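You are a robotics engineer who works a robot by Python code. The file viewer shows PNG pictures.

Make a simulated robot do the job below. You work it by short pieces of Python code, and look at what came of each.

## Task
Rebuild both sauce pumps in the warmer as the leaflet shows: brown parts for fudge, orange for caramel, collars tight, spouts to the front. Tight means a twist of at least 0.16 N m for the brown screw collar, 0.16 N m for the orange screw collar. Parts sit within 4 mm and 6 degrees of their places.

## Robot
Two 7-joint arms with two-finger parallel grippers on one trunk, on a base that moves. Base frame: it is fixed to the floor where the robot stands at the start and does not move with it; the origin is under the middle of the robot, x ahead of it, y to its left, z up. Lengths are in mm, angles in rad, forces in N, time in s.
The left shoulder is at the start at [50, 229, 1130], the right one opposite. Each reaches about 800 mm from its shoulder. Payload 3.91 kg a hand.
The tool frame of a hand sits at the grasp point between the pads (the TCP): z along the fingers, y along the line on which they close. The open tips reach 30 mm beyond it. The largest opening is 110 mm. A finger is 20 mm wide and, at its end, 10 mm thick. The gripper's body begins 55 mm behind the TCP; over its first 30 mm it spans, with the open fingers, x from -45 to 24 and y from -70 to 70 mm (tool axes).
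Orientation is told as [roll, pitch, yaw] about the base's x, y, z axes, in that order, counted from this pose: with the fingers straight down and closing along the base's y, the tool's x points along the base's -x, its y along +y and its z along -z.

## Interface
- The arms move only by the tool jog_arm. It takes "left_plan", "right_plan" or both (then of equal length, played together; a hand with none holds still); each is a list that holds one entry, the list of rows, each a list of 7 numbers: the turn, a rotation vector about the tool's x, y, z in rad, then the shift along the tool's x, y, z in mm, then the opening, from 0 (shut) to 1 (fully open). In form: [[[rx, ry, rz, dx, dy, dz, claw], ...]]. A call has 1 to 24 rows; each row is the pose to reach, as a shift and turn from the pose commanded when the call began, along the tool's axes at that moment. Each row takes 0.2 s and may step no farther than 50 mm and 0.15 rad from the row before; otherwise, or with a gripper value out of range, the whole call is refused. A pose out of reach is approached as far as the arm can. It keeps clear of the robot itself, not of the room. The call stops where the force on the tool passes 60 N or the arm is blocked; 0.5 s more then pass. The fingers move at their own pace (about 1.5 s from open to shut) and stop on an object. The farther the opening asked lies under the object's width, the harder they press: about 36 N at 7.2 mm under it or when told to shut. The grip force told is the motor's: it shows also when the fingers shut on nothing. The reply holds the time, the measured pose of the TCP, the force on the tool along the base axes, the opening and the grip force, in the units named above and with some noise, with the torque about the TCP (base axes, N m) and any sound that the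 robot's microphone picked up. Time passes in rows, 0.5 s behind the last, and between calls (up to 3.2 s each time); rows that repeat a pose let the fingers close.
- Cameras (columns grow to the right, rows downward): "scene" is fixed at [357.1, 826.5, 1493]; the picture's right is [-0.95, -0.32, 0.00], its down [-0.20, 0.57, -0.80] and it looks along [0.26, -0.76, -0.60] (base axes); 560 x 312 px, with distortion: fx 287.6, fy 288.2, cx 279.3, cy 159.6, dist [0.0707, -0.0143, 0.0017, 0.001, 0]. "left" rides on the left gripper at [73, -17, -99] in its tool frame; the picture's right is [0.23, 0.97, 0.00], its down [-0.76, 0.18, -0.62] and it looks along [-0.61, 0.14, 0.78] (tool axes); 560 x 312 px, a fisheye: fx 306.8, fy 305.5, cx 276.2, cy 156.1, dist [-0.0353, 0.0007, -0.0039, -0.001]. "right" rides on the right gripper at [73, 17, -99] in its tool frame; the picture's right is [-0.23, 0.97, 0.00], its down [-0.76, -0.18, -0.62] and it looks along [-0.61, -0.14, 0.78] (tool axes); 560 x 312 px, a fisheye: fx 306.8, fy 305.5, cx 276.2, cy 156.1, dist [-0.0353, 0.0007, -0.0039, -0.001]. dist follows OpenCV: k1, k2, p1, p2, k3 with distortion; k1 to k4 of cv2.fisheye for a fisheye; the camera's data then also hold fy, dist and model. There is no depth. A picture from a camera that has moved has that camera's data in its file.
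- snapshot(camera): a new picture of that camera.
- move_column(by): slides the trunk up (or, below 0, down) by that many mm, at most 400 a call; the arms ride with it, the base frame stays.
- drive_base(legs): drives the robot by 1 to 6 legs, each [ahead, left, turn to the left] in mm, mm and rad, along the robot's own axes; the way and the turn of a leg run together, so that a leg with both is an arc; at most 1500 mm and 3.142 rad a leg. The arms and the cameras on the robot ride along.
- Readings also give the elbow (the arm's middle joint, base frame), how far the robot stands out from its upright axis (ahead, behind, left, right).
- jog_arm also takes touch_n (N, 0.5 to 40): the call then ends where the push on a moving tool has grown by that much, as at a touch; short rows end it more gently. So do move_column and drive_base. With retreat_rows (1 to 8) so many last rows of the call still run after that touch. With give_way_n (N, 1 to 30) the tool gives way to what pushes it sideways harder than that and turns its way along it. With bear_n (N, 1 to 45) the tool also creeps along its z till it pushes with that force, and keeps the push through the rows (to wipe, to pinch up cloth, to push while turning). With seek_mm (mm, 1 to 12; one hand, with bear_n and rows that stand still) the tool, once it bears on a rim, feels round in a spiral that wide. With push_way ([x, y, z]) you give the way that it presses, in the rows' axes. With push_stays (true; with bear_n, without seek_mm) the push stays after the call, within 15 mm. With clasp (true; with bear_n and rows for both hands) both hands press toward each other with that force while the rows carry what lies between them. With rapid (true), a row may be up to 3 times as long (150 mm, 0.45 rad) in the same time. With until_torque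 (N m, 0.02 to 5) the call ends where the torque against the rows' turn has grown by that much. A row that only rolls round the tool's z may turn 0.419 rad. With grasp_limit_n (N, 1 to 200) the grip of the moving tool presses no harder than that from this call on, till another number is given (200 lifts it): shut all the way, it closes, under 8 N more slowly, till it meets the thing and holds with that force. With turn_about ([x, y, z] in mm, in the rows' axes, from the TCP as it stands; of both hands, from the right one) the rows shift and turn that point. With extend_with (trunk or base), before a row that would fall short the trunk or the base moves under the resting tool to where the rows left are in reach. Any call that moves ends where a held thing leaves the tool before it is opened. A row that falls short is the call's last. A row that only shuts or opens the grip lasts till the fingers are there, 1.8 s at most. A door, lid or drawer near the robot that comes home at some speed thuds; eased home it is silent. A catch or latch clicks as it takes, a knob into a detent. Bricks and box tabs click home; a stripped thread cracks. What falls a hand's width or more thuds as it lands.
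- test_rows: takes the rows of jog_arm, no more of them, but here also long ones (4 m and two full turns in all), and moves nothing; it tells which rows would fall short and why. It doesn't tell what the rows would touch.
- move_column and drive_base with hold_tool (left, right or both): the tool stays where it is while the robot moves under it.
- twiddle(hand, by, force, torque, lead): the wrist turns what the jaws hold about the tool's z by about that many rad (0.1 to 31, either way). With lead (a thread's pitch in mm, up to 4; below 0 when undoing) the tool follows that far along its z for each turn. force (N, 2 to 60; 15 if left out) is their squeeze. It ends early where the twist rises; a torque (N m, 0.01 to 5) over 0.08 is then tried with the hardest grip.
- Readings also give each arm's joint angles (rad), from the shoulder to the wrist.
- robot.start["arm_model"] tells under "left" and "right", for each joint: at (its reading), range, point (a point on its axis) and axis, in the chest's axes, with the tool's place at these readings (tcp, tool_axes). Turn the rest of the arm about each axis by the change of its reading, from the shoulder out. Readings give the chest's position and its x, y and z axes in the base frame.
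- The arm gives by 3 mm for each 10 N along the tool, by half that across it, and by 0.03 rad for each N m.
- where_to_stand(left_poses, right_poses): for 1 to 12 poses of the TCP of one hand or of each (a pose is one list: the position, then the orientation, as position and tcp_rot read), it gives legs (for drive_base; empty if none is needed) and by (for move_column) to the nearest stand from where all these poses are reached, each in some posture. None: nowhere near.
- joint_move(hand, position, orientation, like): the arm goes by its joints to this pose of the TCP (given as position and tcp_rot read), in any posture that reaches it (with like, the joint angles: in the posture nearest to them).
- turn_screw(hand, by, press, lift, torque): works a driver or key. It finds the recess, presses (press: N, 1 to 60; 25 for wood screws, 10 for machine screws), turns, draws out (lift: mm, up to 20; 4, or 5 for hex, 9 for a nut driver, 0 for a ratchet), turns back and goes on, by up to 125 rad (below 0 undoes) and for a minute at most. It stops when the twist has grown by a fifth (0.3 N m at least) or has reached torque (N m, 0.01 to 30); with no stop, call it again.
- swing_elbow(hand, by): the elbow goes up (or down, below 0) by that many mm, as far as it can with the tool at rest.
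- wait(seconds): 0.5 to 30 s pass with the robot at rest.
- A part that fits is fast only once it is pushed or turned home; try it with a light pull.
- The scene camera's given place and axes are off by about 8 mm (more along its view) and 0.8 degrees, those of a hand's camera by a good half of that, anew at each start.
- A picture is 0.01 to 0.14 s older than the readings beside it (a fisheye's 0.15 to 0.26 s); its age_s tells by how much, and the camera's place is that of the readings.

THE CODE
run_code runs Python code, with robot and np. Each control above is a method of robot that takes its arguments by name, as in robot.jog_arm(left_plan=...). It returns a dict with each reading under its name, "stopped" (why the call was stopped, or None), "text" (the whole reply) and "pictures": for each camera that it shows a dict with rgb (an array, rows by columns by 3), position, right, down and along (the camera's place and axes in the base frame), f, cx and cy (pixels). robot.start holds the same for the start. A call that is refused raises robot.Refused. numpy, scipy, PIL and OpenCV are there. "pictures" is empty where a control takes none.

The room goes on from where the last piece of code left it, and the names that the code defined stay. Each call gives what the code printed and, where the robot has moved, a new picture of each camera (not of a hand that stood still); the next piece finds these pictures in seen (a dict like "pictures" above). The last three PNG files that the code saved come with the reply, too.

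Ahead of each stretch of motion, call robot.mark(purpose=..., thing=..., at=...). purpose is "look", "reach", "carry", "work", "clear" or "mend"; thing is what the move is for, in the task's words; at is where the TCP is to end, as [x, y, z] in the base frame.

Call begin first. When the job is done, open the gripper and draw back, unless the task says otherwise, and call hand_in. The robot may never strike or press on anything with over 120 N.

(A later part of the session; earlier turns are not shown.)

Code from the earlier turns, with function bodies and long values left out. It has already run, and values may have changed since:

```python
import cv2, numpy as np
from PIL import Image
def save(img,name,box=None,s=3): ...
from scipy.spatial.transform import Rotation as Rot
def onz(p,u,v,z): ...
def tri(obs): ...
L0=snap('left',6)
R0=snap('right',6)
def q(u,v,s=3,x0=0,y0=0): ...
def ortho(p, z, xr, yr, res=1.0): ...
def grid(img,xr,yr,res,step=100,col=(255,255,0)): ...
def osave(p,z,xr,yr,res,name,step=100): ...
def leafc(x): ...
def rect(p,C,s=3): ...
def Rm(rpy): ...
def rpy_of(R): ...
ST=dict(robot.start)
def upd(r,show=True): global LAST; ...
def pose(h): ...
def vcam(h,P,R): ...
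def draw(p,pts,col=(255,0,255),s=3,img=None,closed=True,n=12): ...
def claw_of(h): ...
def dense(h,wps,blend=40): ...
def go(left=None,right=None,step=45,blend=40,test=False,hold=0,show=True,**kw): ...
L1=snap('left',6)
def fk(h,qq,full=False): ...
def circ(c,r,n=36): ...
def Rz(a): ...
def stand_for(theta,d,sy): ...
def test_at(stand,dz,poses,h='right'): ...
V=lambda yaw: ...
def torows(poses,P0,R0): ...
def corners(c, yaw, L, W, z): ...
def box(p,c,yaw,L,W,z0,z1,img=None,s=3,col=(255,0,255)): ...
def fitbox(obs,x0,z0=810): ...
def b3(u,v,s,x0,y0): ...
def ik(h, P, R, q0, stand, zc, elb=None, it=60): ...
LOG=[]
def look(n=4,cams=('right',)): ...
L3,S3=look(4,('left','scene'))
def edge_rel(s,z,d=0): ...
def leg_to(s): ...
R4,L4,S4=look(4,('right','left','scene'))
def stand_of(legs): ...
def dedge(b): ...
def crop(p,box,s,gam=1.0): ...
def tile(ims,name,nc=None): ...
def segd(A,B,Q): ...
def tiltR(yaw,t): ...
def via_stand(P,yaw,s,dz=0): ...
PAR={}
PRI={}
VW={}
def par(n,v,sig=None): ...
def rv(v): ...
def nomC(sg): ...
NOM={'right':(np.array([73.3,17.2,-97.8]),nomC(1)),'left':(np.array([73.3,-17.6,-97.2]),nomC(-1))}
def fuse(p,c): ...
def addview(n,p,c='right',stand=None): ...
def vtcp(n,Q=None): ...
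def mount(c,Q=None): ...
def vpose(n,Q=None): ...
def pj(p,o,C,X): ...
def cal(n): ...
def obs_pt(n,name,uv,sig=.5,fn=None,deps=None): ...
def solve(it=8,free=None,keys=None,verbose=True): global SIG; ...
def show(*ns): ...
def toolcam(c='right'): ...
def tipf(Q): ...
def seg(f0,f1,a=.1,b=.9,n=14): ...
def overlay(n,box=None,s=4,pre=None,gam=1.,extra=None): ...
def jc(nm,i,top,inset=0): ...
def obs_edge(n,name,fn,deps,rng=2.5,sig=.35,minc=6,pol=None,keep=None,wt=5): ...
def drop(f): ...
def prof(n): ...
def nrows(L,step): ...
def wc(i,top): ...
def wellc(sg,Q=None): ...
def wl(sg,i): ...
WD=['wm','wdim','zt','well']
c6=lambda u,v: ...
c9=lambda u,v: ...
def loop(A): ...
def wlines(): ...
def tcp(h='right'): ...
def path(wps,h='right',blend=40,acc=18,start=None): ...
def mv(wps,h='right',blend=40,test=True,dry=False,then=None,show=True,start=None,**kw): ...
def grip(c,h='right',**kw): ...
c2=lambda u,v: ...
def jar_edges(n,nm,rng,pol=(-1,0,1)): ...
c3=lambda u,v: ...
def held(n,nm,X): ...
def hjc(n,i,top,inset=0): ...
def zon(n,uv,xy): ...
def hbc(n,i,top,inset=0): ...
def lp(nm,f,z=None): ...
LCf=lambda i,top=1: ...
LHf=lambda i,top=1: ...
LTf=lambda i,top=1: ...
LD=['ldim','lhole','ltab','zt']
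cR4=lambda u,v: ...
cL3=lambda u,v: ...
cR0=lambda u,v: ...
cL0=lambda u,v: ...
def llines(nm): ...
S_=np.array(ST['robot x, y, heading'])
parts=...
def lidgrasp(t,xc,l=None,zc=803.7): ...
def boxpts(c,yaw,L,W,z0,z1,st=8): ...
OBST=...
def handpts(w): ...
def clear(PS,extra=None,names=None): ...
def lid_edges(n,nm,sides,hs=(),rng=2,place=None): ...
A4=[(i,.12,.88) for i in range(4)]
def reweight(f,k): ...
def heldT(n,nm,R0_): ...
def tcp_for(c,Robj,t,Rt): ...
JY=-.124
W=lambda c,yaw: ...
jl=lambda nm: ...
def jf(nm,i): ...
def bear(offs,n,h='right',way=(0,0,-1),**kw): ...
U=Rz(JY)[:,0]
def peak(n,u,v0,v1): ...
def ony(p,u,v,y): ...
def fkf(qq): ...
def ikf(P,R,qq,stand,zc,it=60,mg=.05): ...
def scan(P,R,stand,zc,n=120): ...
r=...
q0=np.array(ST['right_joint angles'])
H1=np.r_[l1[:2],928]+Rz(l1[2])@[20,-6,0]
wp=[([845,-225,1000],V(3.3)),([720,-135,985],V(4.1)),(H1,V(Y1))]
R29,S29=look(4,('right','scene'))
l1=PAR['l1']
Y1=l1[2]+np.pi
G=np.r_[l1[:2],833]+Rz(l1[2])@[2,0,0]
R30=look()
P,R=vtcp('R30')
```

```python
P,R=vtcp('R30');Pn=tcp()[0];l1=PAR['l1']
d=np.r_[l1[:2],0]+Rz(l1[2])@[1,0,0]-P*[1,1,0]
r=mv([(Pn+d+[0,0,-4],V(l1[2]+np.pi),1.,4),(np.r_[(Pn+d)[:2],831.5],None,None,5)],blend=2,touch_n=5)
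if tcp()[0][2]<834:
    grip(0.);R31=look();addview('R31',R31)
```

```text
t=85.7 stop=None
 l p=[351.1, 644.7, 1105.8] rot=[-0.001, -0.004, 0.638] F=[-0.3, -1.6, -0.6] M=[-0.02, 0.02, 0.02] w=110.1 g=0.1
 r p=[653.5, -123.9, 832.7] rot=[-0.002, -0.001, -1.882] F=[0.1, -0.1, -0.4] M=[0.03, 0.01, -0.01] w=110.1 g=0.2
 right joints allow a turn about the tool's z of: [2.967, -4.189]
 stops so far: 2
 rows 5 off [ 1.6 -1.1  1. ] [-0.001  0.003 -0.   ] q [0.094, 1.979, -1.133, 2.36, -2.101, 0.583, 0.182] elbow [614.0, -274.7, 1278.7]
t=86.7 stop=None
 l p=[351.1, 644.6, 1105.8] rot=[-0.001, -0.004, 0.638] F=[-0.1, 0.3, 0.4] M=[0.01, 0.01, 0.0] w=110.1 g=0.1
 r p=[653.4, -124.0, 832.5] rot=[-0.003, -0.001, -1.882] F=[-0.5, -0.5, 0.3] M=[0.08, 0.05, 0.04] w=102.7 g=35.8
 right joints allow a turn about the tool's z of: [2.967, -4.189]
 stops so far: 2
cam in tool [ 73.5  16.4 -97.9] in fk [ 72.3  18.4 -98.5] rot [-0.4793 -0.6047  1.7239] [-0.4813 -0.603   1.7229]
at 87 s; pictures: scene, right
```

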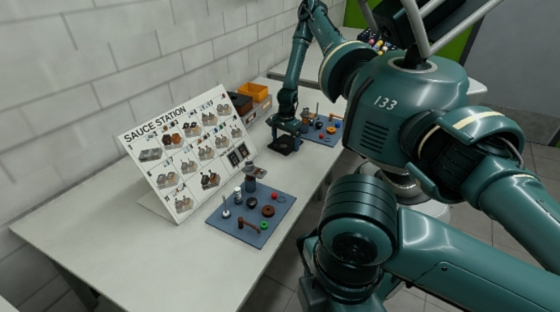

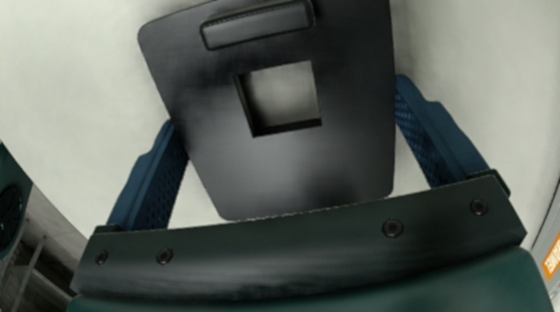

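```python
Pv,Rv=vtcp('R31');RL1=Rv.T@Rz(PAR['l1'][2]);t0=Rv.T@(PAR['l1'][[0,1,3]]-Pv);t0[1]=0
par('hl1',[*t0,0,0,0],[2,1,1.5,.003,.003,.02])
for rng in(3,1.5):
    lid_edges('R31','hl1',[(1,.62,.88),(3,.12,.35),(2,.6,.85)],A4,rng,place=heldT('R31','hl1',RL1));solve(free=['hl1'],verbose=False)
show('hl1');h=PAR['hl1'];RLt=rv(h[3:])@RL1;tLt=h[:3].copy();Rw=Rv@RLt;lev=Rz(-Rot.from_matrix(Rw).as_euler('xyz')[2])@Rw
JC=PAR['oj3'][:2].copy();JYC=-.127
P,R=tcp();Ph,Rh=W([*JC,927.6+14],JYC);print(Ph)
wp=[(P+[10,2,60],None,None,25),([745,-190,975],V(3.85),None,42),([820,-335,988],V(3.2),None,42),(Ph+[-4,0,18],Rh,None,35),(Ph,Rh,None,15)]
lidpts=boxpts([0,0],0,124,104,-14,0)@RLt.T+tLt;OBST['lidF']=np.r_[boxpts(wellc(1),-.123,124,104,913,921),boxpts(wellc(1)+51*U[:2],-.123,12,38,920,940)]
clear([(P_,R_,.94) for P_,R_,c in path(wp)[0]],lidpts)
robot.mark(purpose='carry',thing='lid for the caramel jar',at=(Ph-[0,0,22]).round().tolist())
mv(wp)
R32=look();addview('R32',R32)
par('lF',[*(wellc(1)+.7*U[:2]),JY,920.],[2,2,.02,1])
Image.fromarray(overlay('R32',(0,0,560,230),3,gam=.6,extra=wlines()+llines('lF')[1:4:2]+jl('oj3')+[loop([jf('oj3',i)(PAR) for i in range(4)])])).save('a.png')
```

```text
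hl1 [-1.364  0.032 22.622  0.     0.     0.004] +- [0.385 0.189 1.496 0.003 0.003 0.012]
[ 905.64017021 -380.50666352  964.22015134]
19 {'leaf': (59, 1), 'jarF': (31, 9), 'jarC': (15, 18), 'warmer': (61, 18), 'bodyR': (33, 5), 'lidF': (24, 9)}
t=90.8 stop=None
 l p=[351.2, 644.6, 1105.8] rot=[-0.001, -0.004, 0.638] F=[-0.4, 1.1, -0.2] M=[0.03, 0.0, -0.02] w=110.1 g=0.1
 r p=[902.3, -380.6, 963.9] rot=[-0.006, -0.004, 3.012] F=[-0.1, 0.0, -0.9] M=[-0.03, 0.0, -0.02] w=102.7 g=36.0
 right joints allow a turn about the tool's z of: [3.491, -2.793]
 stops so far: 2
 rows 19 off [-2.8 -0.2 -0.8] [ 0.002  0.001 -0.006] q [0.033, 1.822, -0.763, 0.841, -0.86, 1.253, -0.19] elbow [635.7, -278.4, 1235.5]
cam in tool [ 76.5  17.8 -97.7] in fk [ 75.6  17.8 -98.6] rot [-0.4753 -0.6034  1.723 ] [-0.4771 -0.6046  1.7214]
at 91 s; pictures: scene, right, a.png
```

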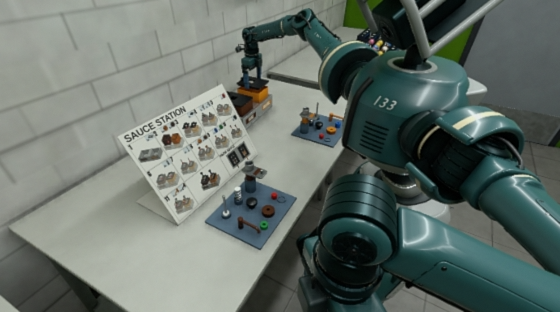

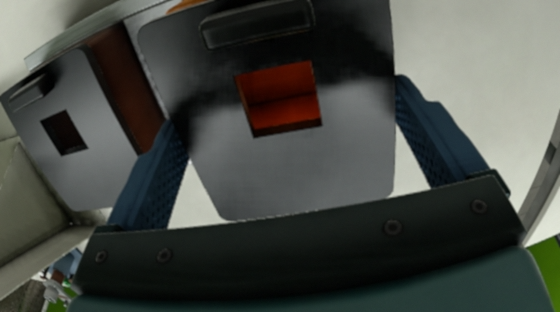

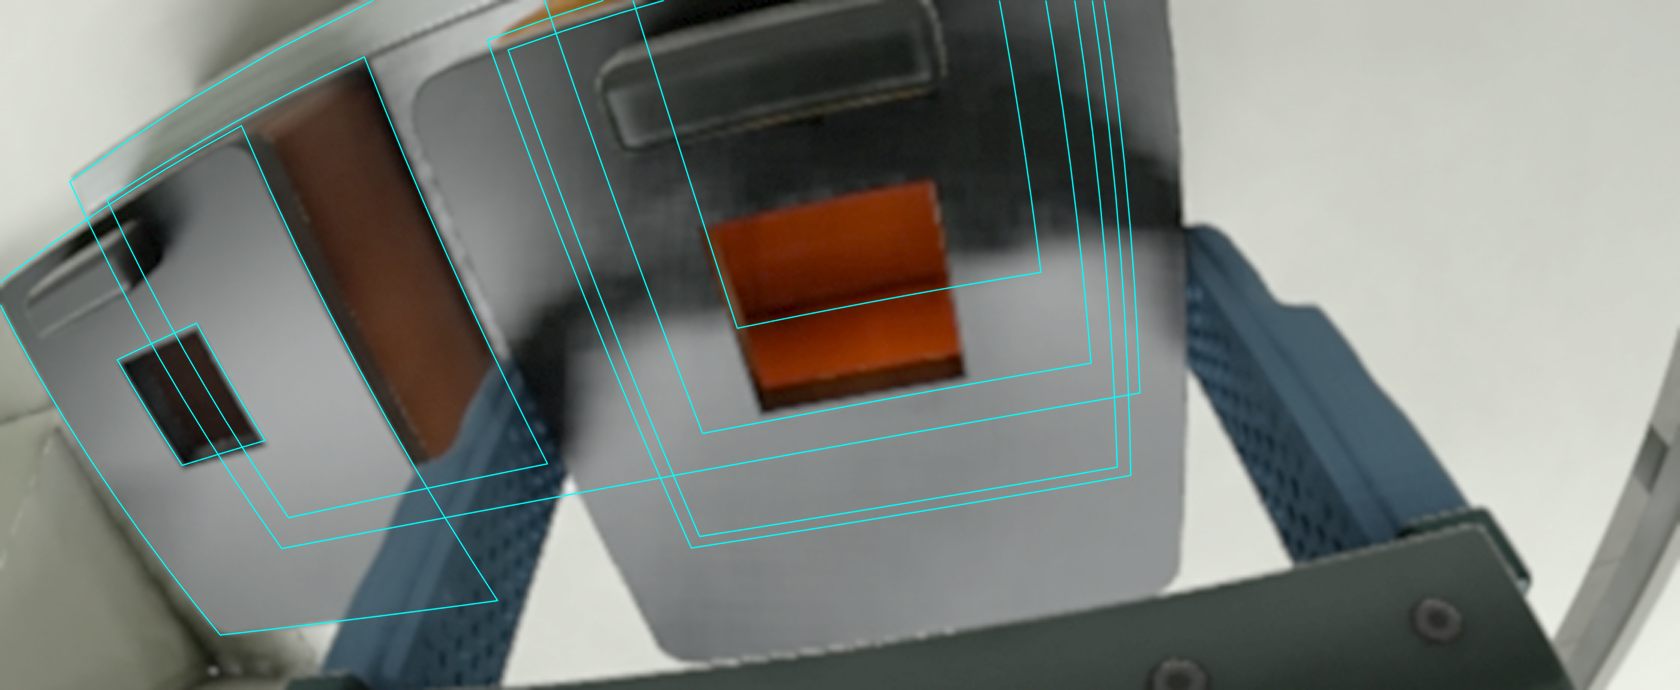

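```python
n='R32'
for rng in(3,1.5):
    pl=heldT(n,'hl1',RL1)
    for i,top,a,b in((0,1,.1,.9),(2,1,.1,.9),(1,1,.1,.9),(3,1,.1,.9)):
        obs_edge(n,'hl1h%d'%i,seg(pl(LHf(i,top)),pl(LHf((i+1)%4,top)),a,b),['hl1']+LD,rng,pol=(-.2,.4,1),minc=3)
    obs_edge(n,'hl1s1',seg(pl(LCf(1)),pl(LCf(2)),.08,.3),['hl1']+LD,rng,pol=1);obs_edge(n,'hl1s1b',seg(pl(LCf(1)),pl(LCf(2)),.6,.85),['hl1']+LD,rng,pol=1)
    obs_edge(n,'hl1s3',seg(pl(LCf(3)),pl(LCf(0)),.7,.92),['hl1']+LD,rng,pol=1);obs_edge(n,'hl1s0',seg(pl(LCf(0)),pl(LCf(1)),.08,.5),['hl1']+LD,rng,pol=1)
    obs_edge(n,'wfR',seg(wl(1,1),wl(1,2),.4,.95),WD,rng,pol=1);obs_edge(n,'woF',seg(wc(2,1),wc(3,1),.62,.97),WD,rng,minc=2)
    obs_edge(n,'wfF',seg(wl(1,2),wl(1,3),.02,.4,8),WD,rng,pol=1)
    for i in range(4):obs_edge(n,'lFh%d'%i,seg(lp('lF',LHf(i)),lp('lF',LHf((i+1)%4)),.15,.85,8),['lF']+LD,rng,pol=1)
    solve(free=['hl1','v_R32','lF'],verbose=False)
show('hl1','v_R32','lF');h=PAR['hl1'];RLt=rv(h[3:])@RL1;tLt=h[:3].copy()
P,R=vtcp(n);c=P+R@tLt;yw=Rot.from_matrix(R@RLt).as_euler('xyz');print('lid',c.round(1),yw.round(3),'jar',JC,'tcp',tcp()[0].round(1),P.round(1))
Image.fromarray(overlay(n,(0,0,420,230),4,gam=.6,extra=jl('oj3'))).save('a.png')
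```

```text
hl1 [-1.213 -0.306 20.122 -0.003  0.006  0.003] +- [0.095 0.053 0.134 0.003 0.002 0.002]
v_R32 [ 0.5788  0.6605  0.3236  0.0007 -0.0003 -0.0001] +- [0.201 0.276 0.415 0.001 0.001 0.001]
lF [ 924.936 -229.006   -0.129  920.099] +- [0.225 0.665 0.009 0.603]
lid [ 902.8 -379.6  943.7] [ 0.001 -0.005 -0.133] jar [ 904.26334266 -380.28244067] tcp [ 902.9 -380.7  963.4] [ 904.  -380.2  963.8]
at 91 s; pictures: a.png
```

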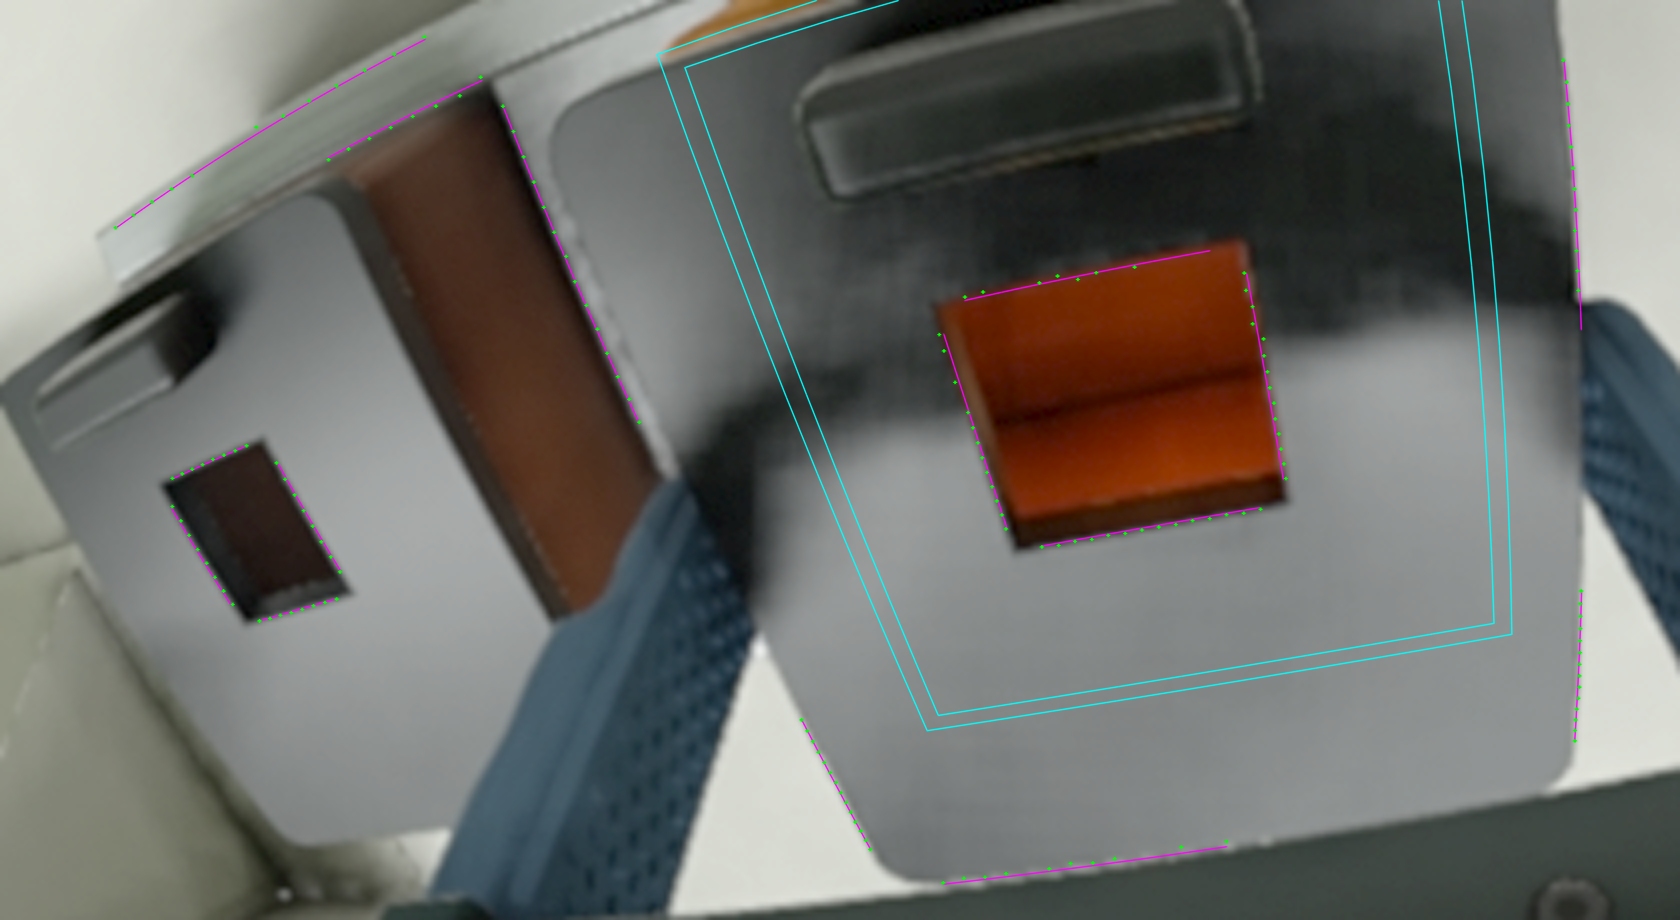

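```python
Pn,Rn=tcp();d=np.array([1.7,-.6,0]);Rt=Rot.from_rotvec([-.001,.004,.005]).as_matrix()@Rn
r=mv([(Pn+d+[0,0,-6],Rt,None,5),(Pn+d+[0,0,-28],Rt,None,4)],touch_n=4.5,blend=3)
print(tcp()[0]-Pn)
R33=look();addview('R33',R33)
```

```text
t=93.0 stop=stopped in row 8 (right hand): the force on the tool changed by as much as was asked; the commanded pose now lies on the row's line, as far along as the tool got
 l p=[351.0, 644.7, 1105.7] rot=[-0.001, -0.004, 0.638] F=[0.5, -0.6, -0.4] M=[-0.01, -0.01, 0.04] w=110.1 g=0.2
 r p=[905.6, -383.9, 942.1] rot=[-0.002, 0.0, 3.02] F=[-0.8, 0.2, 0.6] M=[-0.11, -0.05, 0.02] w=102.7 g=35.8
 right joints allow a turn about the tool's z of: [3.491, -2.793]
 stops so far: 2
 stopped in row 8 (right hand): the force on the tool changed by as much as was asked; the commanded pose now lies on the row's line, as far along as the tool got
[  3.19258078  -3.04362124 -22.21196172]
cam in tool [ 73.5  14.4 -96.1] in fk [ 72.5  14.9 -98.1] rot [-0.4769 -0.6044  1.7215] [-0.4759 -0.6033  1.7237]
at 93 s; pictures: scene, right
```

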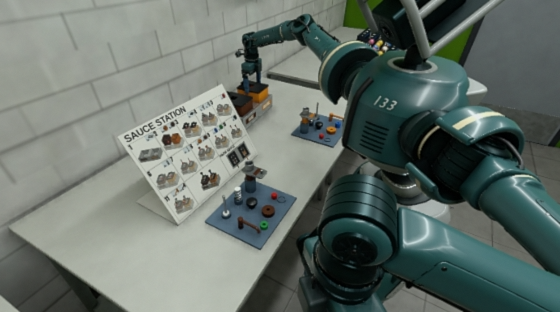

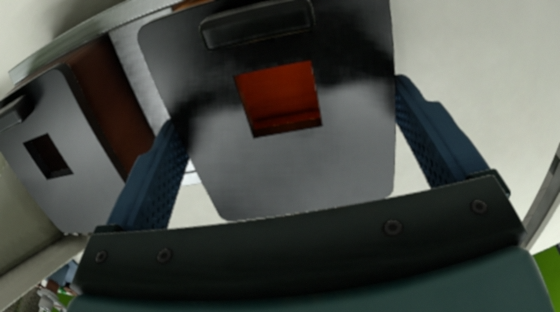

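```python
def fix_view(n,wide=True):
    if wide: PRI['v_'+n]=(np.zeros(6),np.array([2,2,1.,.002,.002,.002]))
n='R33';fix_view(n)
for rng in(5,3,1.5):
    obs_edge(n,'wfR',seg(wl(1,1),wl(1,2),.4,.95),WD,rng,pol=1);obs_edge(n,'woF',seg(wc(2,1),wc(3,1),.55,.97),WD,min(rng,3),minc=2)
    for i in range(4):obs_edge(n,'lFh%d'%i,seg(lp('lF',LHf(i)),lp('lF',LHf((i+1)%4)),.15,.85,8),['lF']+LD,rng,pol=1)
    solve(free=['v_R33'],verbose=False)
P,R=vtcp(n);c=P+R@tLt;print('lid',c.round(1),(Rz(-JY)@(c-np.r_[wellc(-1),920])).round(1),Rot.from_matrix(R@RLt).as_euler('xyz').round(3))
for n in('R11','R12','R16','R23','R24','R25','R26','R32','R33'):
    p=VW[n]['p'];P,R=vtcp(n);print(n,'read',(p['tcp'][0]-P).round(1),'fk',(p['fk'][0]-P).round(1),'cam',(p['position']-R@NOM['right'][0]-P).round(1))
Image.fromarray(overlay('R33',(0,0,420,230),4,gam=.6,extra=wlines())).save('a.png')
```

```text
lid [ 905.6 -380.1  919.9] [-0.6 -1.  -0.1] [-0.003 -0.006 -0.124]
R11 read [-1.1 -0.9  0.6] fk [-0.1  0.2  0.7] cam [-0.7 -0.7 -0.1]
R12 read [ 0.7  0.2 -0.2] fk [-0.3  0.7  0.4] cam [-0.7 -1.3  0.1]
R16 read [ 0.5  0.4 -0.9] fk [-0.3  1.2  0.1] cam [ 1.3 -0.2 -0.6]
R23 read [ 1.2  0.1 -1.3] fk [ 0.1 -0.7  0.5] cam [-0.2 -0.4  0.5]
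R24 read [1.  0.4 0.4] fk [-0.   0.4  1.5] cam [ 0.6 -0.6  0.5]
R25 read [ 1.1 -0.1 -0.1] fk [ 0.2 -0.2  1. ] cam [ 0.8 -1.2  0. ]
R26 read [ 1.9 -1.   0.6] fk [ 0.4 -0.5  0.3] cam [-0.  -0.6  0.6]
R32 read [-1.7 -0.4  0.1] fk [-0.6 -0.5 -0.9] cam [ 1.6 -1.3 -0.1]
R33 read [-1.2 -3.3  2.1] fk [-0.3 -2.9  0.3] cam [-0.7 -0.3  0.6]
at 93 s; pictures: a.png
```

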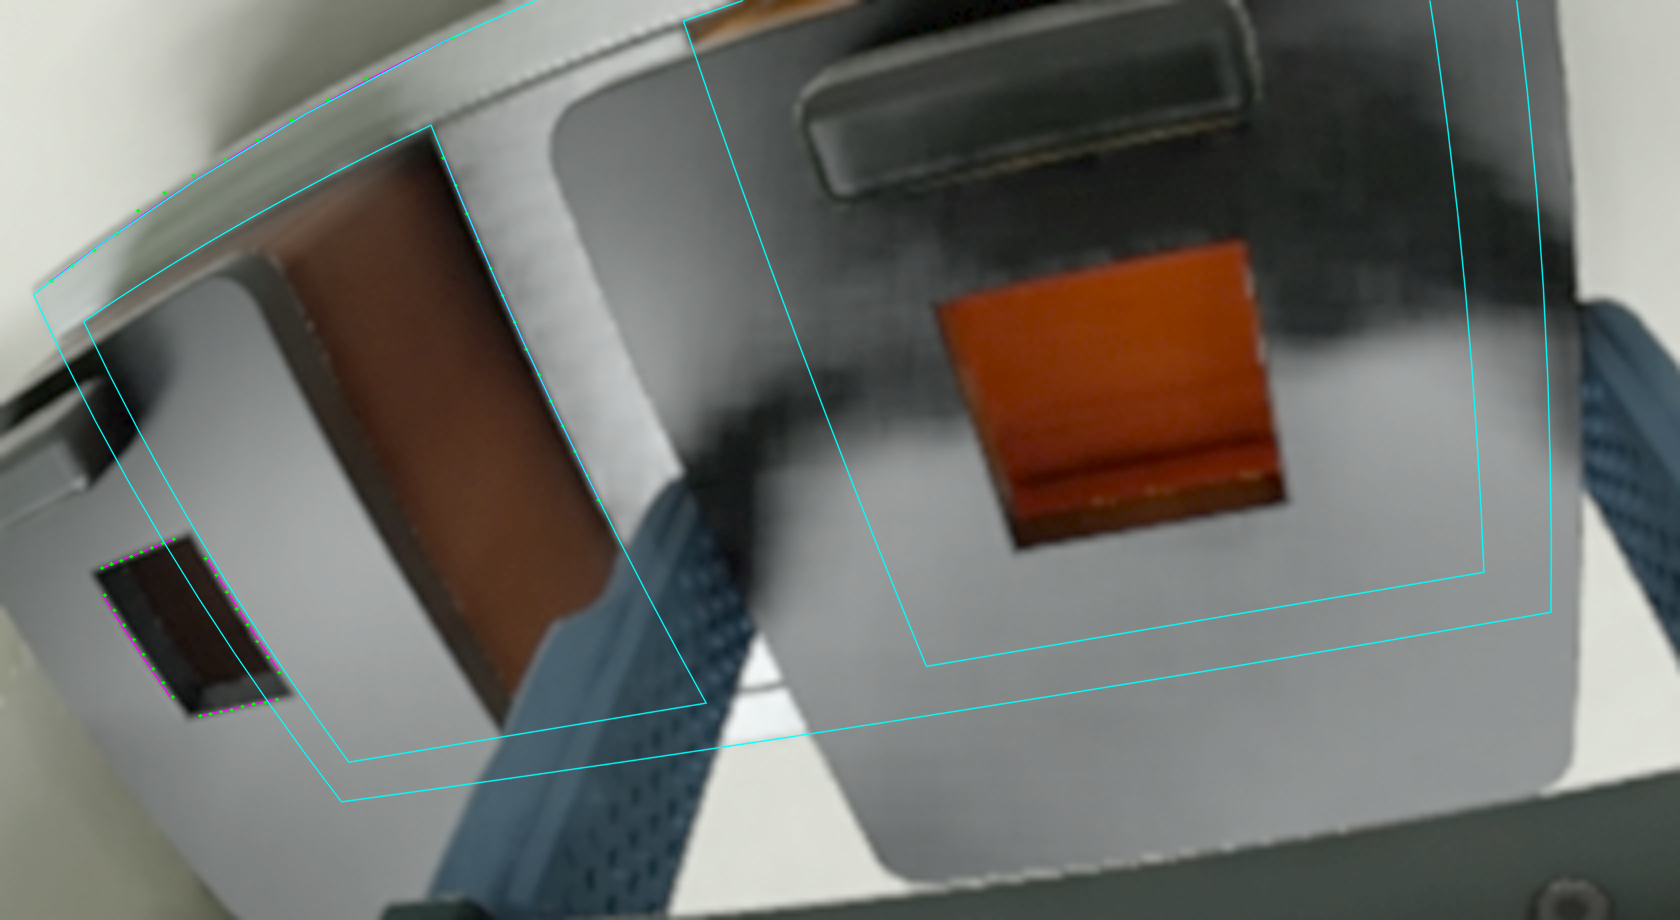

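```python
import copy
BK=(copy.deepcopy(PAR),copy.deepcopy(PRI))
drop(lambda k:k[1].startswith(('l2','oj2')))
VN=[n for n in VW if VW[n]['c']=='right' and 'fk' in VW[n]['p']]
for n in VN: PRI['v_'+n]=(np.zeros(6),np.array([2.5,2.5,2.5,.002,.002,.002]))
solve(it=6)
show('m_right','zt','s_0','s_1')
for n in VN:
    if 'v_'+n in SIG and SIG['v_'+n][:2].max()<1.6 and not VW[n]['stand']:
        p=VW[n]['p'];P,R=vtcp(n);print(n,'sig',SIG['v_'+n][:3].round(1),'read',(p['tcp'][0]-P).round(1),'fk',(p['fk'][0]-P).round(1),'cam',(p['position']-R@NOM['right'][0]-P).round(1))
A=np.array([p['tcp'][1].T@(p['position']-p['tcp'][0]) for p in LOG]);B=np.array([p['fk'][1].T@(p['position']-p['fk'][0]) for p in LOG]);print(A.mean(0),A.std(0),B.mean(0),B.std(0),(A-B).std(0))
print(np.array([p['position']-p['tcp'][0]-p['tcp'][1]@A.mean(0) for p in LOG]).round(1).tolist())
```

```text
rms 0.42 worst [(('R2', 'wpc2'), np.float64(1.7)), (('R30', 'l1h3'), np.float64(1.7)), (('R23', 'ojN'), np.float64(1.6)), (('R32', 'wfF'), np.float64(1.5)), (('R32', 'hl1h2'), np.float64(1.3))]
m_right [-0.3983 -3.5739  0.4915  0.0083  0.0012 -0.0043] +- [0.409 0.302 0.607 0.001 0.002 0.002]
zt [802.279] +- [1.422]
s_0 [-1.6501  1.6134  0.0024] +- [1.46  1.632 0.002]
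s_1 [ 1.3914 -1.233   0.0015] +- [1.476 1.522 0.002]
R7 sig [1.5 1.6 1.1] read [-1.5  0.2  0. ] fk [-1.7  0.9  0.3] cam [-1.   0.3  0.6]
R11 sig [0.9 1.  1.1] read [-1.  -0.3  2.1] fk [0.  0.7 2.2] cam [-0.6 -0.2  1.4]
R12 sig [0.9 1.  1. ] read [0.9 0.4 0.8] fk [-0.1  0.9  1.4] cam [-0.5 -1.1  1.2]
R14 sig [1.3 1.4 1.2] read [ 1.2 -0.9 -0.1] fk [ 1.4 -0.1 -0. ] cam [ 0.6 -2.4  0.8]
R16 sig [1.6 1.2 2.1] read [ 0.1  3.5 -1.4] fk [-0.7  4.3 -0.5] cam [ 0.9  2.9 -1.2]
R23 sig [0.8 1.3 1.2] read [ 0.6  0.5 -1.5] fk [-0.5 -0.4  0.3] cam [-0.9  0.   0.3]
R24 sig [0.8 1.3 1.2] read [0.4 1.3 1.2] fk [-0.7  1.3  2.3] cam [-0.   0.2  1.4]
R25 sig [0.8 1.4 1.7] read [ 0.5  0.1 -0.3] fk [-0.4  0.   0.8] cam [ 0.2 -1.  -0.1]
R26 sig [0.8 1.4 1.7] read [ 1.3 -1.1  0. ] fk [-0.3 -0.6 -0.3] cam [-0.7 -0.7  0.1]
R29 sig [1.5 1.5 1.3] read [-0.2  0.1 -1.1] fk [-1.7  0.9 -0.3] cam [-1.5 -0.9  0. ]
R30 sig [1.5 1.5 1.2] read [ 0.8 -1.3 -1.8] fk [ 0.6 -0.  -1.9] cam [ 0.4 -0.9 -1. ]
R32 sig [0.9 1.  1.1] read [-1.3  0.8 -0.6] fk [-0.2  0.7 -1.6] cam [ 2.  -0.1 -0.8]
R33 sig [0.9 1.1 1. ] read [-0.8 -2.3  1.6] fk [ 0.1 -1.9 -0.2] cam [-0.3  0.7  0. ]
[ 73.31039523  17.41133272 -98.19460068] [1.00677288 1.06171365 0.9017399 ] [ 73.2642776   17.82202053 -98.02250263] [1.20166926 0.98297619 0.62348038] [0.92462745 0.833143   0.84017176]
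[[-0.4, -1.2, -0.7], [-0.4, 1.5, 0.5], [-1.0, 0.8, 0.6], [-1.0, -2.0, -1.7], [-0.1, 0.4, -0.3], [0.6, 0.4, 0.2], [0.5, -1.4, 0.5], [0.5, -1.4, 0.5], [0.4, 0.5, 1.9], [-0.7, -0.7, 0.1], [0.4, 0.3, -1.0], [-1.3, -1.2, -0.1], [-1.9, -0.4, 1.3], [-0.3, -1.4, 0.6], [-0.1, -1.1, -0.5], [0.7, -0.3, -0.1], [-1.2, -1.0, 1.0], [1.2, 0.5, -0.6], [-1.1, -0.7, -0.3], [0.8, 0.0, -1.0], [0.6, 0.2, -0.9], [-1.3, -0.1, -0.7], [-0.9, -0.4, 1.6], [-0.2, -1.0, -0.1], [-0.0, -1.0, -0.2], [-1.5, 0.5, -0.2], [-1.7, -0.4, -1.1], [1.9, 0.4, -0.3], [-1.4, -0.9, 0.6], [-0.4, 0.5, 0.3], [-0.9, 0.5, -0.3], [3.1, -0.8, -0.5], [0.6, 3.0, -2.1]]
at 93 s; pictures: none, as the robot has not moved
```

```python
for k in PAR:
    if k in BK[0]: PAR[k]=BK[0][k].copy();PRI[k]=BK[1][k]
tile([crop(L0,(0,25,66,95),7,.8),crop(R0,(235,122,301,192),7,.8),crop(L0,(258,108,324,178),7,.8),crop(R4,(288,0,354,72),7,.8),crop(R4,(472,122,538,192),7,.8),crop(S29,(222,152,288,222),7,.8),crop(S29,(280,95,346,165),7,.8),crop(L3,(140,95,206,165),7,.8)],'a.png',4)
tile([crop(L1,(235,60,320,150),9),crop(L1,(325,0,410,90),9)],'b.png')
```

```text
at 93 s; pictures: a.png, b.png
```

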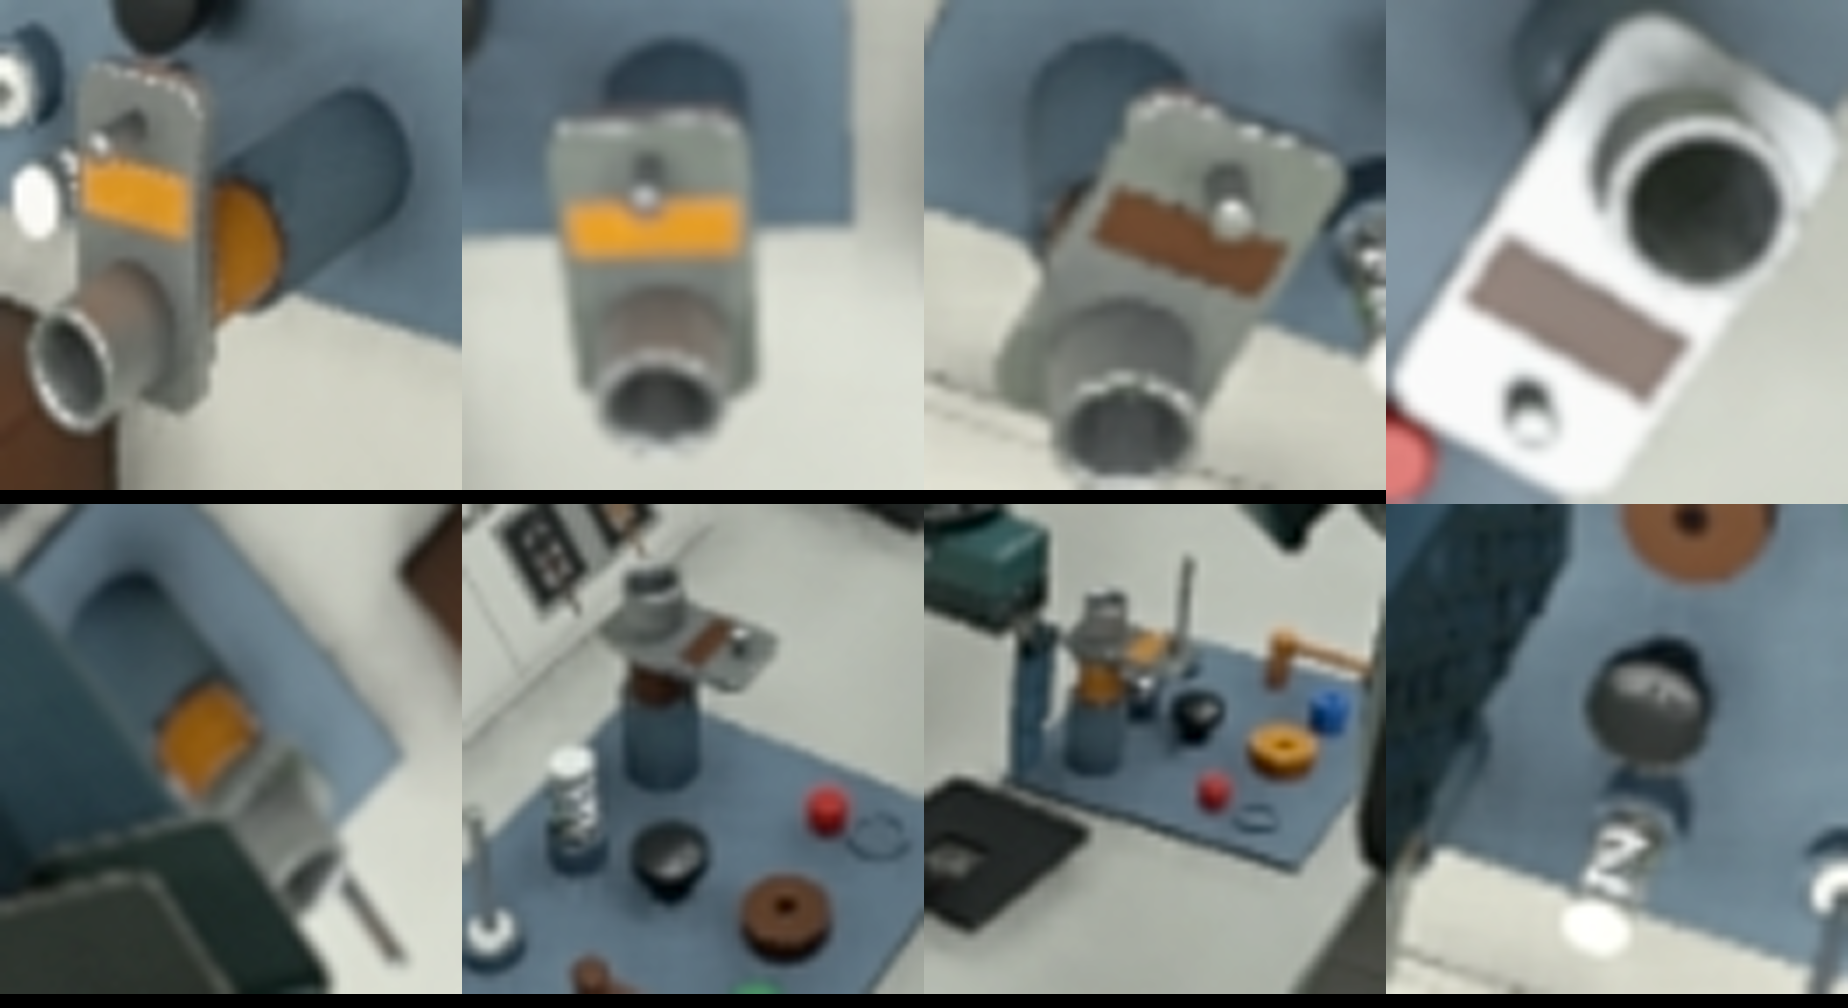

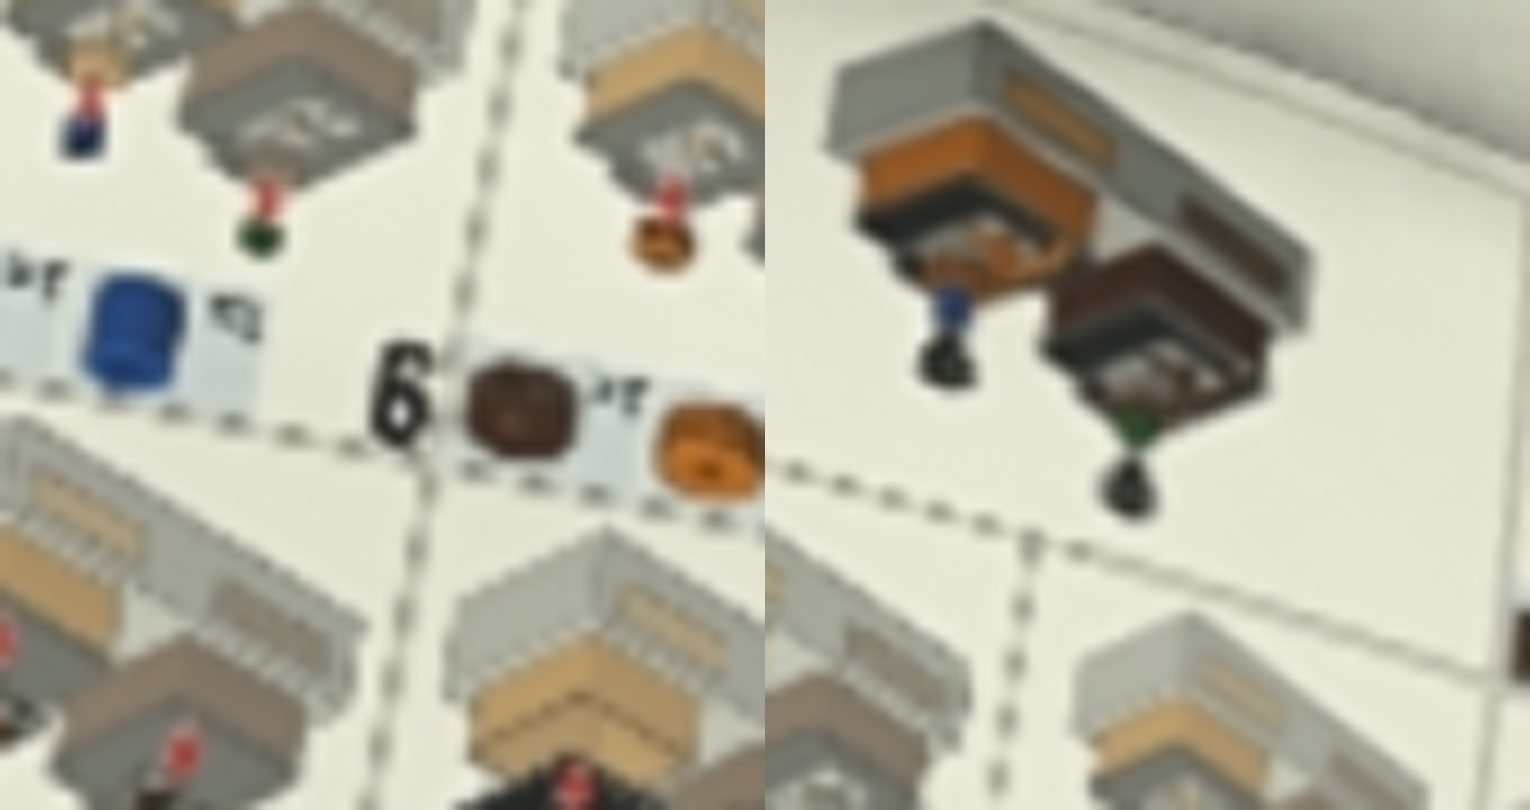

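```python
k7=lambda u,v,ox,oy,x0,y0:q(u-ox,v-oy,7,x0,y0)
cL,cR,cS=cal('L0'),cal('R4'),cal('S0')
for nm,a,b in(('neck',(1126,428),(1700,207)),('nipple',(1232,215),(1535,425)),('b1',(1118,185),(1648,408)),('b2',(1288,243),(1465,297)),('b3',(1256,298),(1508,234)),('b4',(1092,238),(1690,345))):
    print(nm,tri([(cL,*k7(*a,924,0,258,108)),(cR,*k7(*b,1386,0,288,0))]))
print('neck S',tri([(cL,*k7(1126,428,924,0,258,108)),(cR,*k7(1700,207,1386,0,288,0)),(cS,*k7(652,582,462,504,222,152))]))
print('C neck',tri([(cL,*k7(70,367,0,0,0,25)),(cal('R0'),*k7(662,397,462,0,235,122))]),'nip',tri([(cL,*k7(98,146,0,0,0,25)),(cal('R0'),*k7(646,196,462,0,235,122))]))
for uv in((1655,5),(1845,125),(1385,385),(1590,510),(1610,207),(1790,207),(1625,207),(1780,207)): print(onz(cR,*k7(*uv,1386,0,288,0),900 if uv[1]!=207 else 924).round(1))
```

```text
neck (array([680.4, 175. , 918.5]), [0.2, 0.2])
nipple (array([635.3, 183. , 908.9]), [0.2, 0.2])
b1 (array([641.2, 164. , 897.3]), [0.0, 0.0])
b2 (array([648.1, 198.7, 895.6]), [0.2, 0.2])
b3 (array([661. , 196.2, 897. ]), [0.0, 0.0])
b4 (array([654. , 162.1, 897.4]), [0.2, 0.2])
neck S (array([680.5, 174.9, 920.1]), [1.1, 0.7, 1.2])
C neck (array([ 603.1, -247. ,  920.5]), [1.0, 1.0]) nip (array([ 558. , -239.3,  909.4]), [0.7, 0.7])
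[705.2 189.5 900. ]
[698.8 154.6 900. ]
[630.8 205.9 900. ]
[621.7 166.6 900. ]
[676.3 188.8 924. ]
[686.5 164.3 924. ]
[677.1 186.8 924. ]
[685.9 165.7 924. ]
at 93 s; pictures: none, as the robot has not moved
```

```python
P,R=tcp()
robot.mark(purpose='clear',thing='lid on the caramel jar',at=(P+[0,0,60]).round().tolist())
grip(1.)
R34=look();addview('R34',R34)
YB=-.18+np.pi
robot.mark(purpose='reach',thing='fudge pump body',at=[680,175,931])
wp=[(P+[0,0,65],None,1.,35),([790,-200,1020],V(3.0),.8),([725,30,1015],V(YB),.6),([692,173,985],V(YB),.5)]
clear(path(wp)[0][2:]);mv(wp,blend=60)
R35,S35=look(4,('right','scene'));addview('R35',R35)
save(R35['rgb'][:230],'a.png')
```

```text
t=93.5 stop=None
 l p=[351.1, 644.7, 1105.8] rot=[-0.001, -0.004, 0.638] F=[0.0, 0.1, 0.0] M=[0.0, -0.02, 0.02] w=110.1 g=0.0
 r p=[905.6, -383.9, 942.2] rot=[-0.002, 0.0, 3.02] F=[-1.4, -0.2, -0.2] M=[-0.02, 0.04, -0.02] w=109.8 g=0.2
 right joints allow a turn about the tool's z of: [3.491, -2.793]
 stops so far: 2
cam in tool [ 73.5  14.4 -96.1] in fk [ 72.8  15.  -98.8] rot [-0.4771 -0.6039  1.7217] [-0.4754 -0.6006  1.7243]
16 {'leaf': (57, 6), 'jarF': (67, 0), 'jarC': (63, 0), 'warmer': (109, 0), 'bodyR': (139, 6), 'lidF': (59, 0)}
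t=97.5 stop=None
 l p=[351.1, 644.6, 1105.5] rot=[-0.001, -0.004, 0.638] F=[0.2, 0.4, 0.0] M=[-0.02, 0.02, 0.03] w=110.1 g=0.1
 r p=[693.2, 176.1, 985.0] rot=[-0.001, -0.004, 2.96] F=[0.1, 0.3, -0.4] M=[-0.02, -0.02, -0.01] w=54.7 g=0.0
 right joints allow a turn about the tool's z of: [1.047, -4.887]
 stops so far: 2
 rows 18 off [ 0.7  2.2 -0.5] [ 0.001  0.004 -0.001] q [-0.827, 2.424, 0.689, 2.138, -1.236, 1.03, 1.895] elbow [710.3, -84.8, 1321.8]
cam in tool [ 72.   17.2 -97.4] in fk [ 72.6  15.4 -98.5] rot [-0.4783 -0.6033  1.7252] [-0.476  -0.6046  1.7248]
at 98 s; pictures: scene, right, a.png
```

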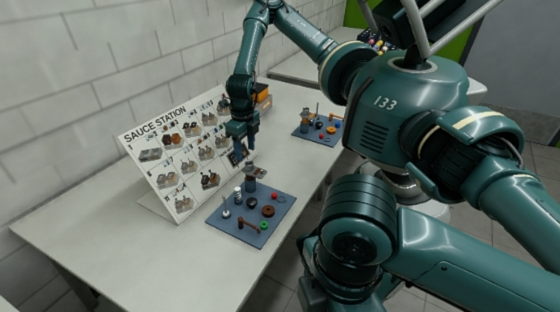

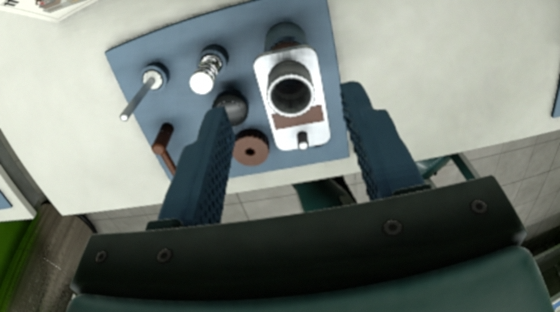

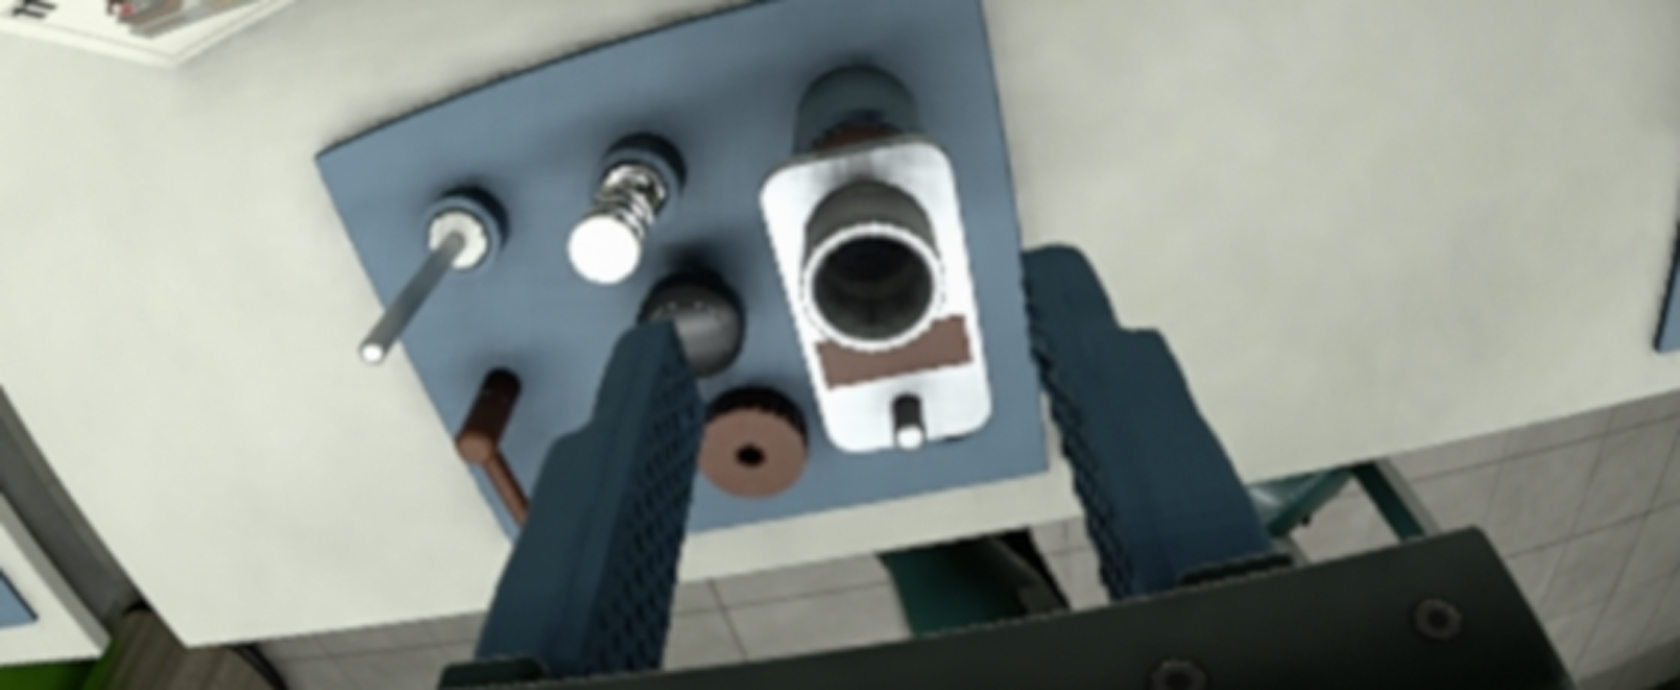

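```python
def arc(cf,rf,a0=0,a1=2*np.pi,n=28):
    """circle about cf(Q) (level), angles counted from the direction toward the camera."""
    def f(Q,o):
        c=cf(Q);b=np.arctan2(o[1]-c[1],o[0]-c[0]);a=b+np.linspace(a0,a1,n,endpoint=abs(a1-a0)<6.28)
        return c+rf(Q)*np.stack([np.cos(a),np.sin(a),0*a],1)
    return f
def sil(c0,c1,rf,side,a=.1,b=.9,n=10):
    """side line of a cylinder from its lower centre c0 to its upper centre c1; normal points outward."""
    def f(Q,o):
        A,B=c0(Q),c1(Q);ax=(B-A)/np.linalg.norm(B-A);w=o-A;w=w-ax*(w@ax);D=np.linalg.norm(w);w/=D;r=rf(Q);t=np.cross(ax,w)
        off=r*(r/D*w+side*np.sqrt(1-(r/D)**2)*t);X=A+np.linspace(a,b,n)[:,None]*(B-A)+off
        return X if side>0 else X[::-1]
    return f
par('bF',[680.4,175,-.18,920]);par('bdim',[14,11.7,23,22,58,40,46,12],[1,1,3,3,3,3,2,3])
bp=lambda nm,f:(lambda Q:np.r_[Q[nm][:2],Q[nm][3]]+rv([0,0,Q[nm][2]])@np.array(f(Q['bdim']),float))
PLC=lambda i:(lambda d:[(-d[4],-d[4],d[3],d[3])[i],(1,-1,-1,1)[i]*d[5]/2,-d[2]])
NECK=lambda d:[0,0,0];NB=lambda d:[0,0,-d[2]];NIP=lambda d:[-d[6],0,-d[2]+d[7]]
def body_edges(n,nm,rng,sides=(0,1,2,3),place=None,neck=True):
    pl=place or (lambda f:bp(nm,f));D=[nm,'bdim']
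    obs_edge(n,nm+'in',arc(pl(NECK),lambda Q:Q['bdim'][1]),D,rng,pol=1,wt=10)
    if neck: obs_edge(n,nm+'out',arc(pl(NECK),lambda Q:Q['bdim'][0],-1.2,1.2,12),D,min(rng,2),pol=-1)
    for i in sides: obs_edge(n,nm+'p%d'%i,seg(pl(PLC(i)),pl(PLC((i+1)%4)),*((.2,.8) if i%2==0 else (.12,.88))),D,rng,pol=-1,minc=5)
obs_pt('R35','bFn',q(909,436),.4,bp('bF',NIP),['bF','bdim']);obs_pt('R4','bFn',k7(1535,425,1386,0,288,0),.5,bp('bF',NIP),['bF','bdim']);obs_pt('L0','bFn',k7(1232,215,924,0,258,108),.5,bp('bF',NIP),['bF','bdim'])
obs_pt('L0','bFk',k7(1126,428,924,0,258,108),.6,bp('bF',NECK),['bF','bdim'])
obs_pt('R35','bh',q(750,456),.35);obs_pt('R35','A',q(1047,468),.7);obs_pt('R35','tl',q(188,647),.7)
for rng in(4,2,1.5):
    body_edges('R35','bF',rng);body_edges('R4','bF',rng);solve(free=['bF','bdim','v_R35','v_R4'],verbose=False)
show('bF','bdim','v_R35')
tile([overlay('R35',None,7,pre='bF'),overlay('R4',None,7,pre='bF')],'a.png')
```

```text
bF [680.291 174.976  -0.181 918.918] +- [0.267 0.209 0.003 0.58 ]
bdim [14.32  12.008 23.664 20.987 57.834 41.89  45.619 13.352] +- [0.117 0.077 0.48  0.209 0.311 0.192 0.412 0.735]
v_R35 [-0.8422 -0.5464  0.2858 -0.0006  0.0006  0.0002] +- [0.291 0.251 0.377 0.001 0.001 0.001]
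at 98 s; pictures: a.png
```

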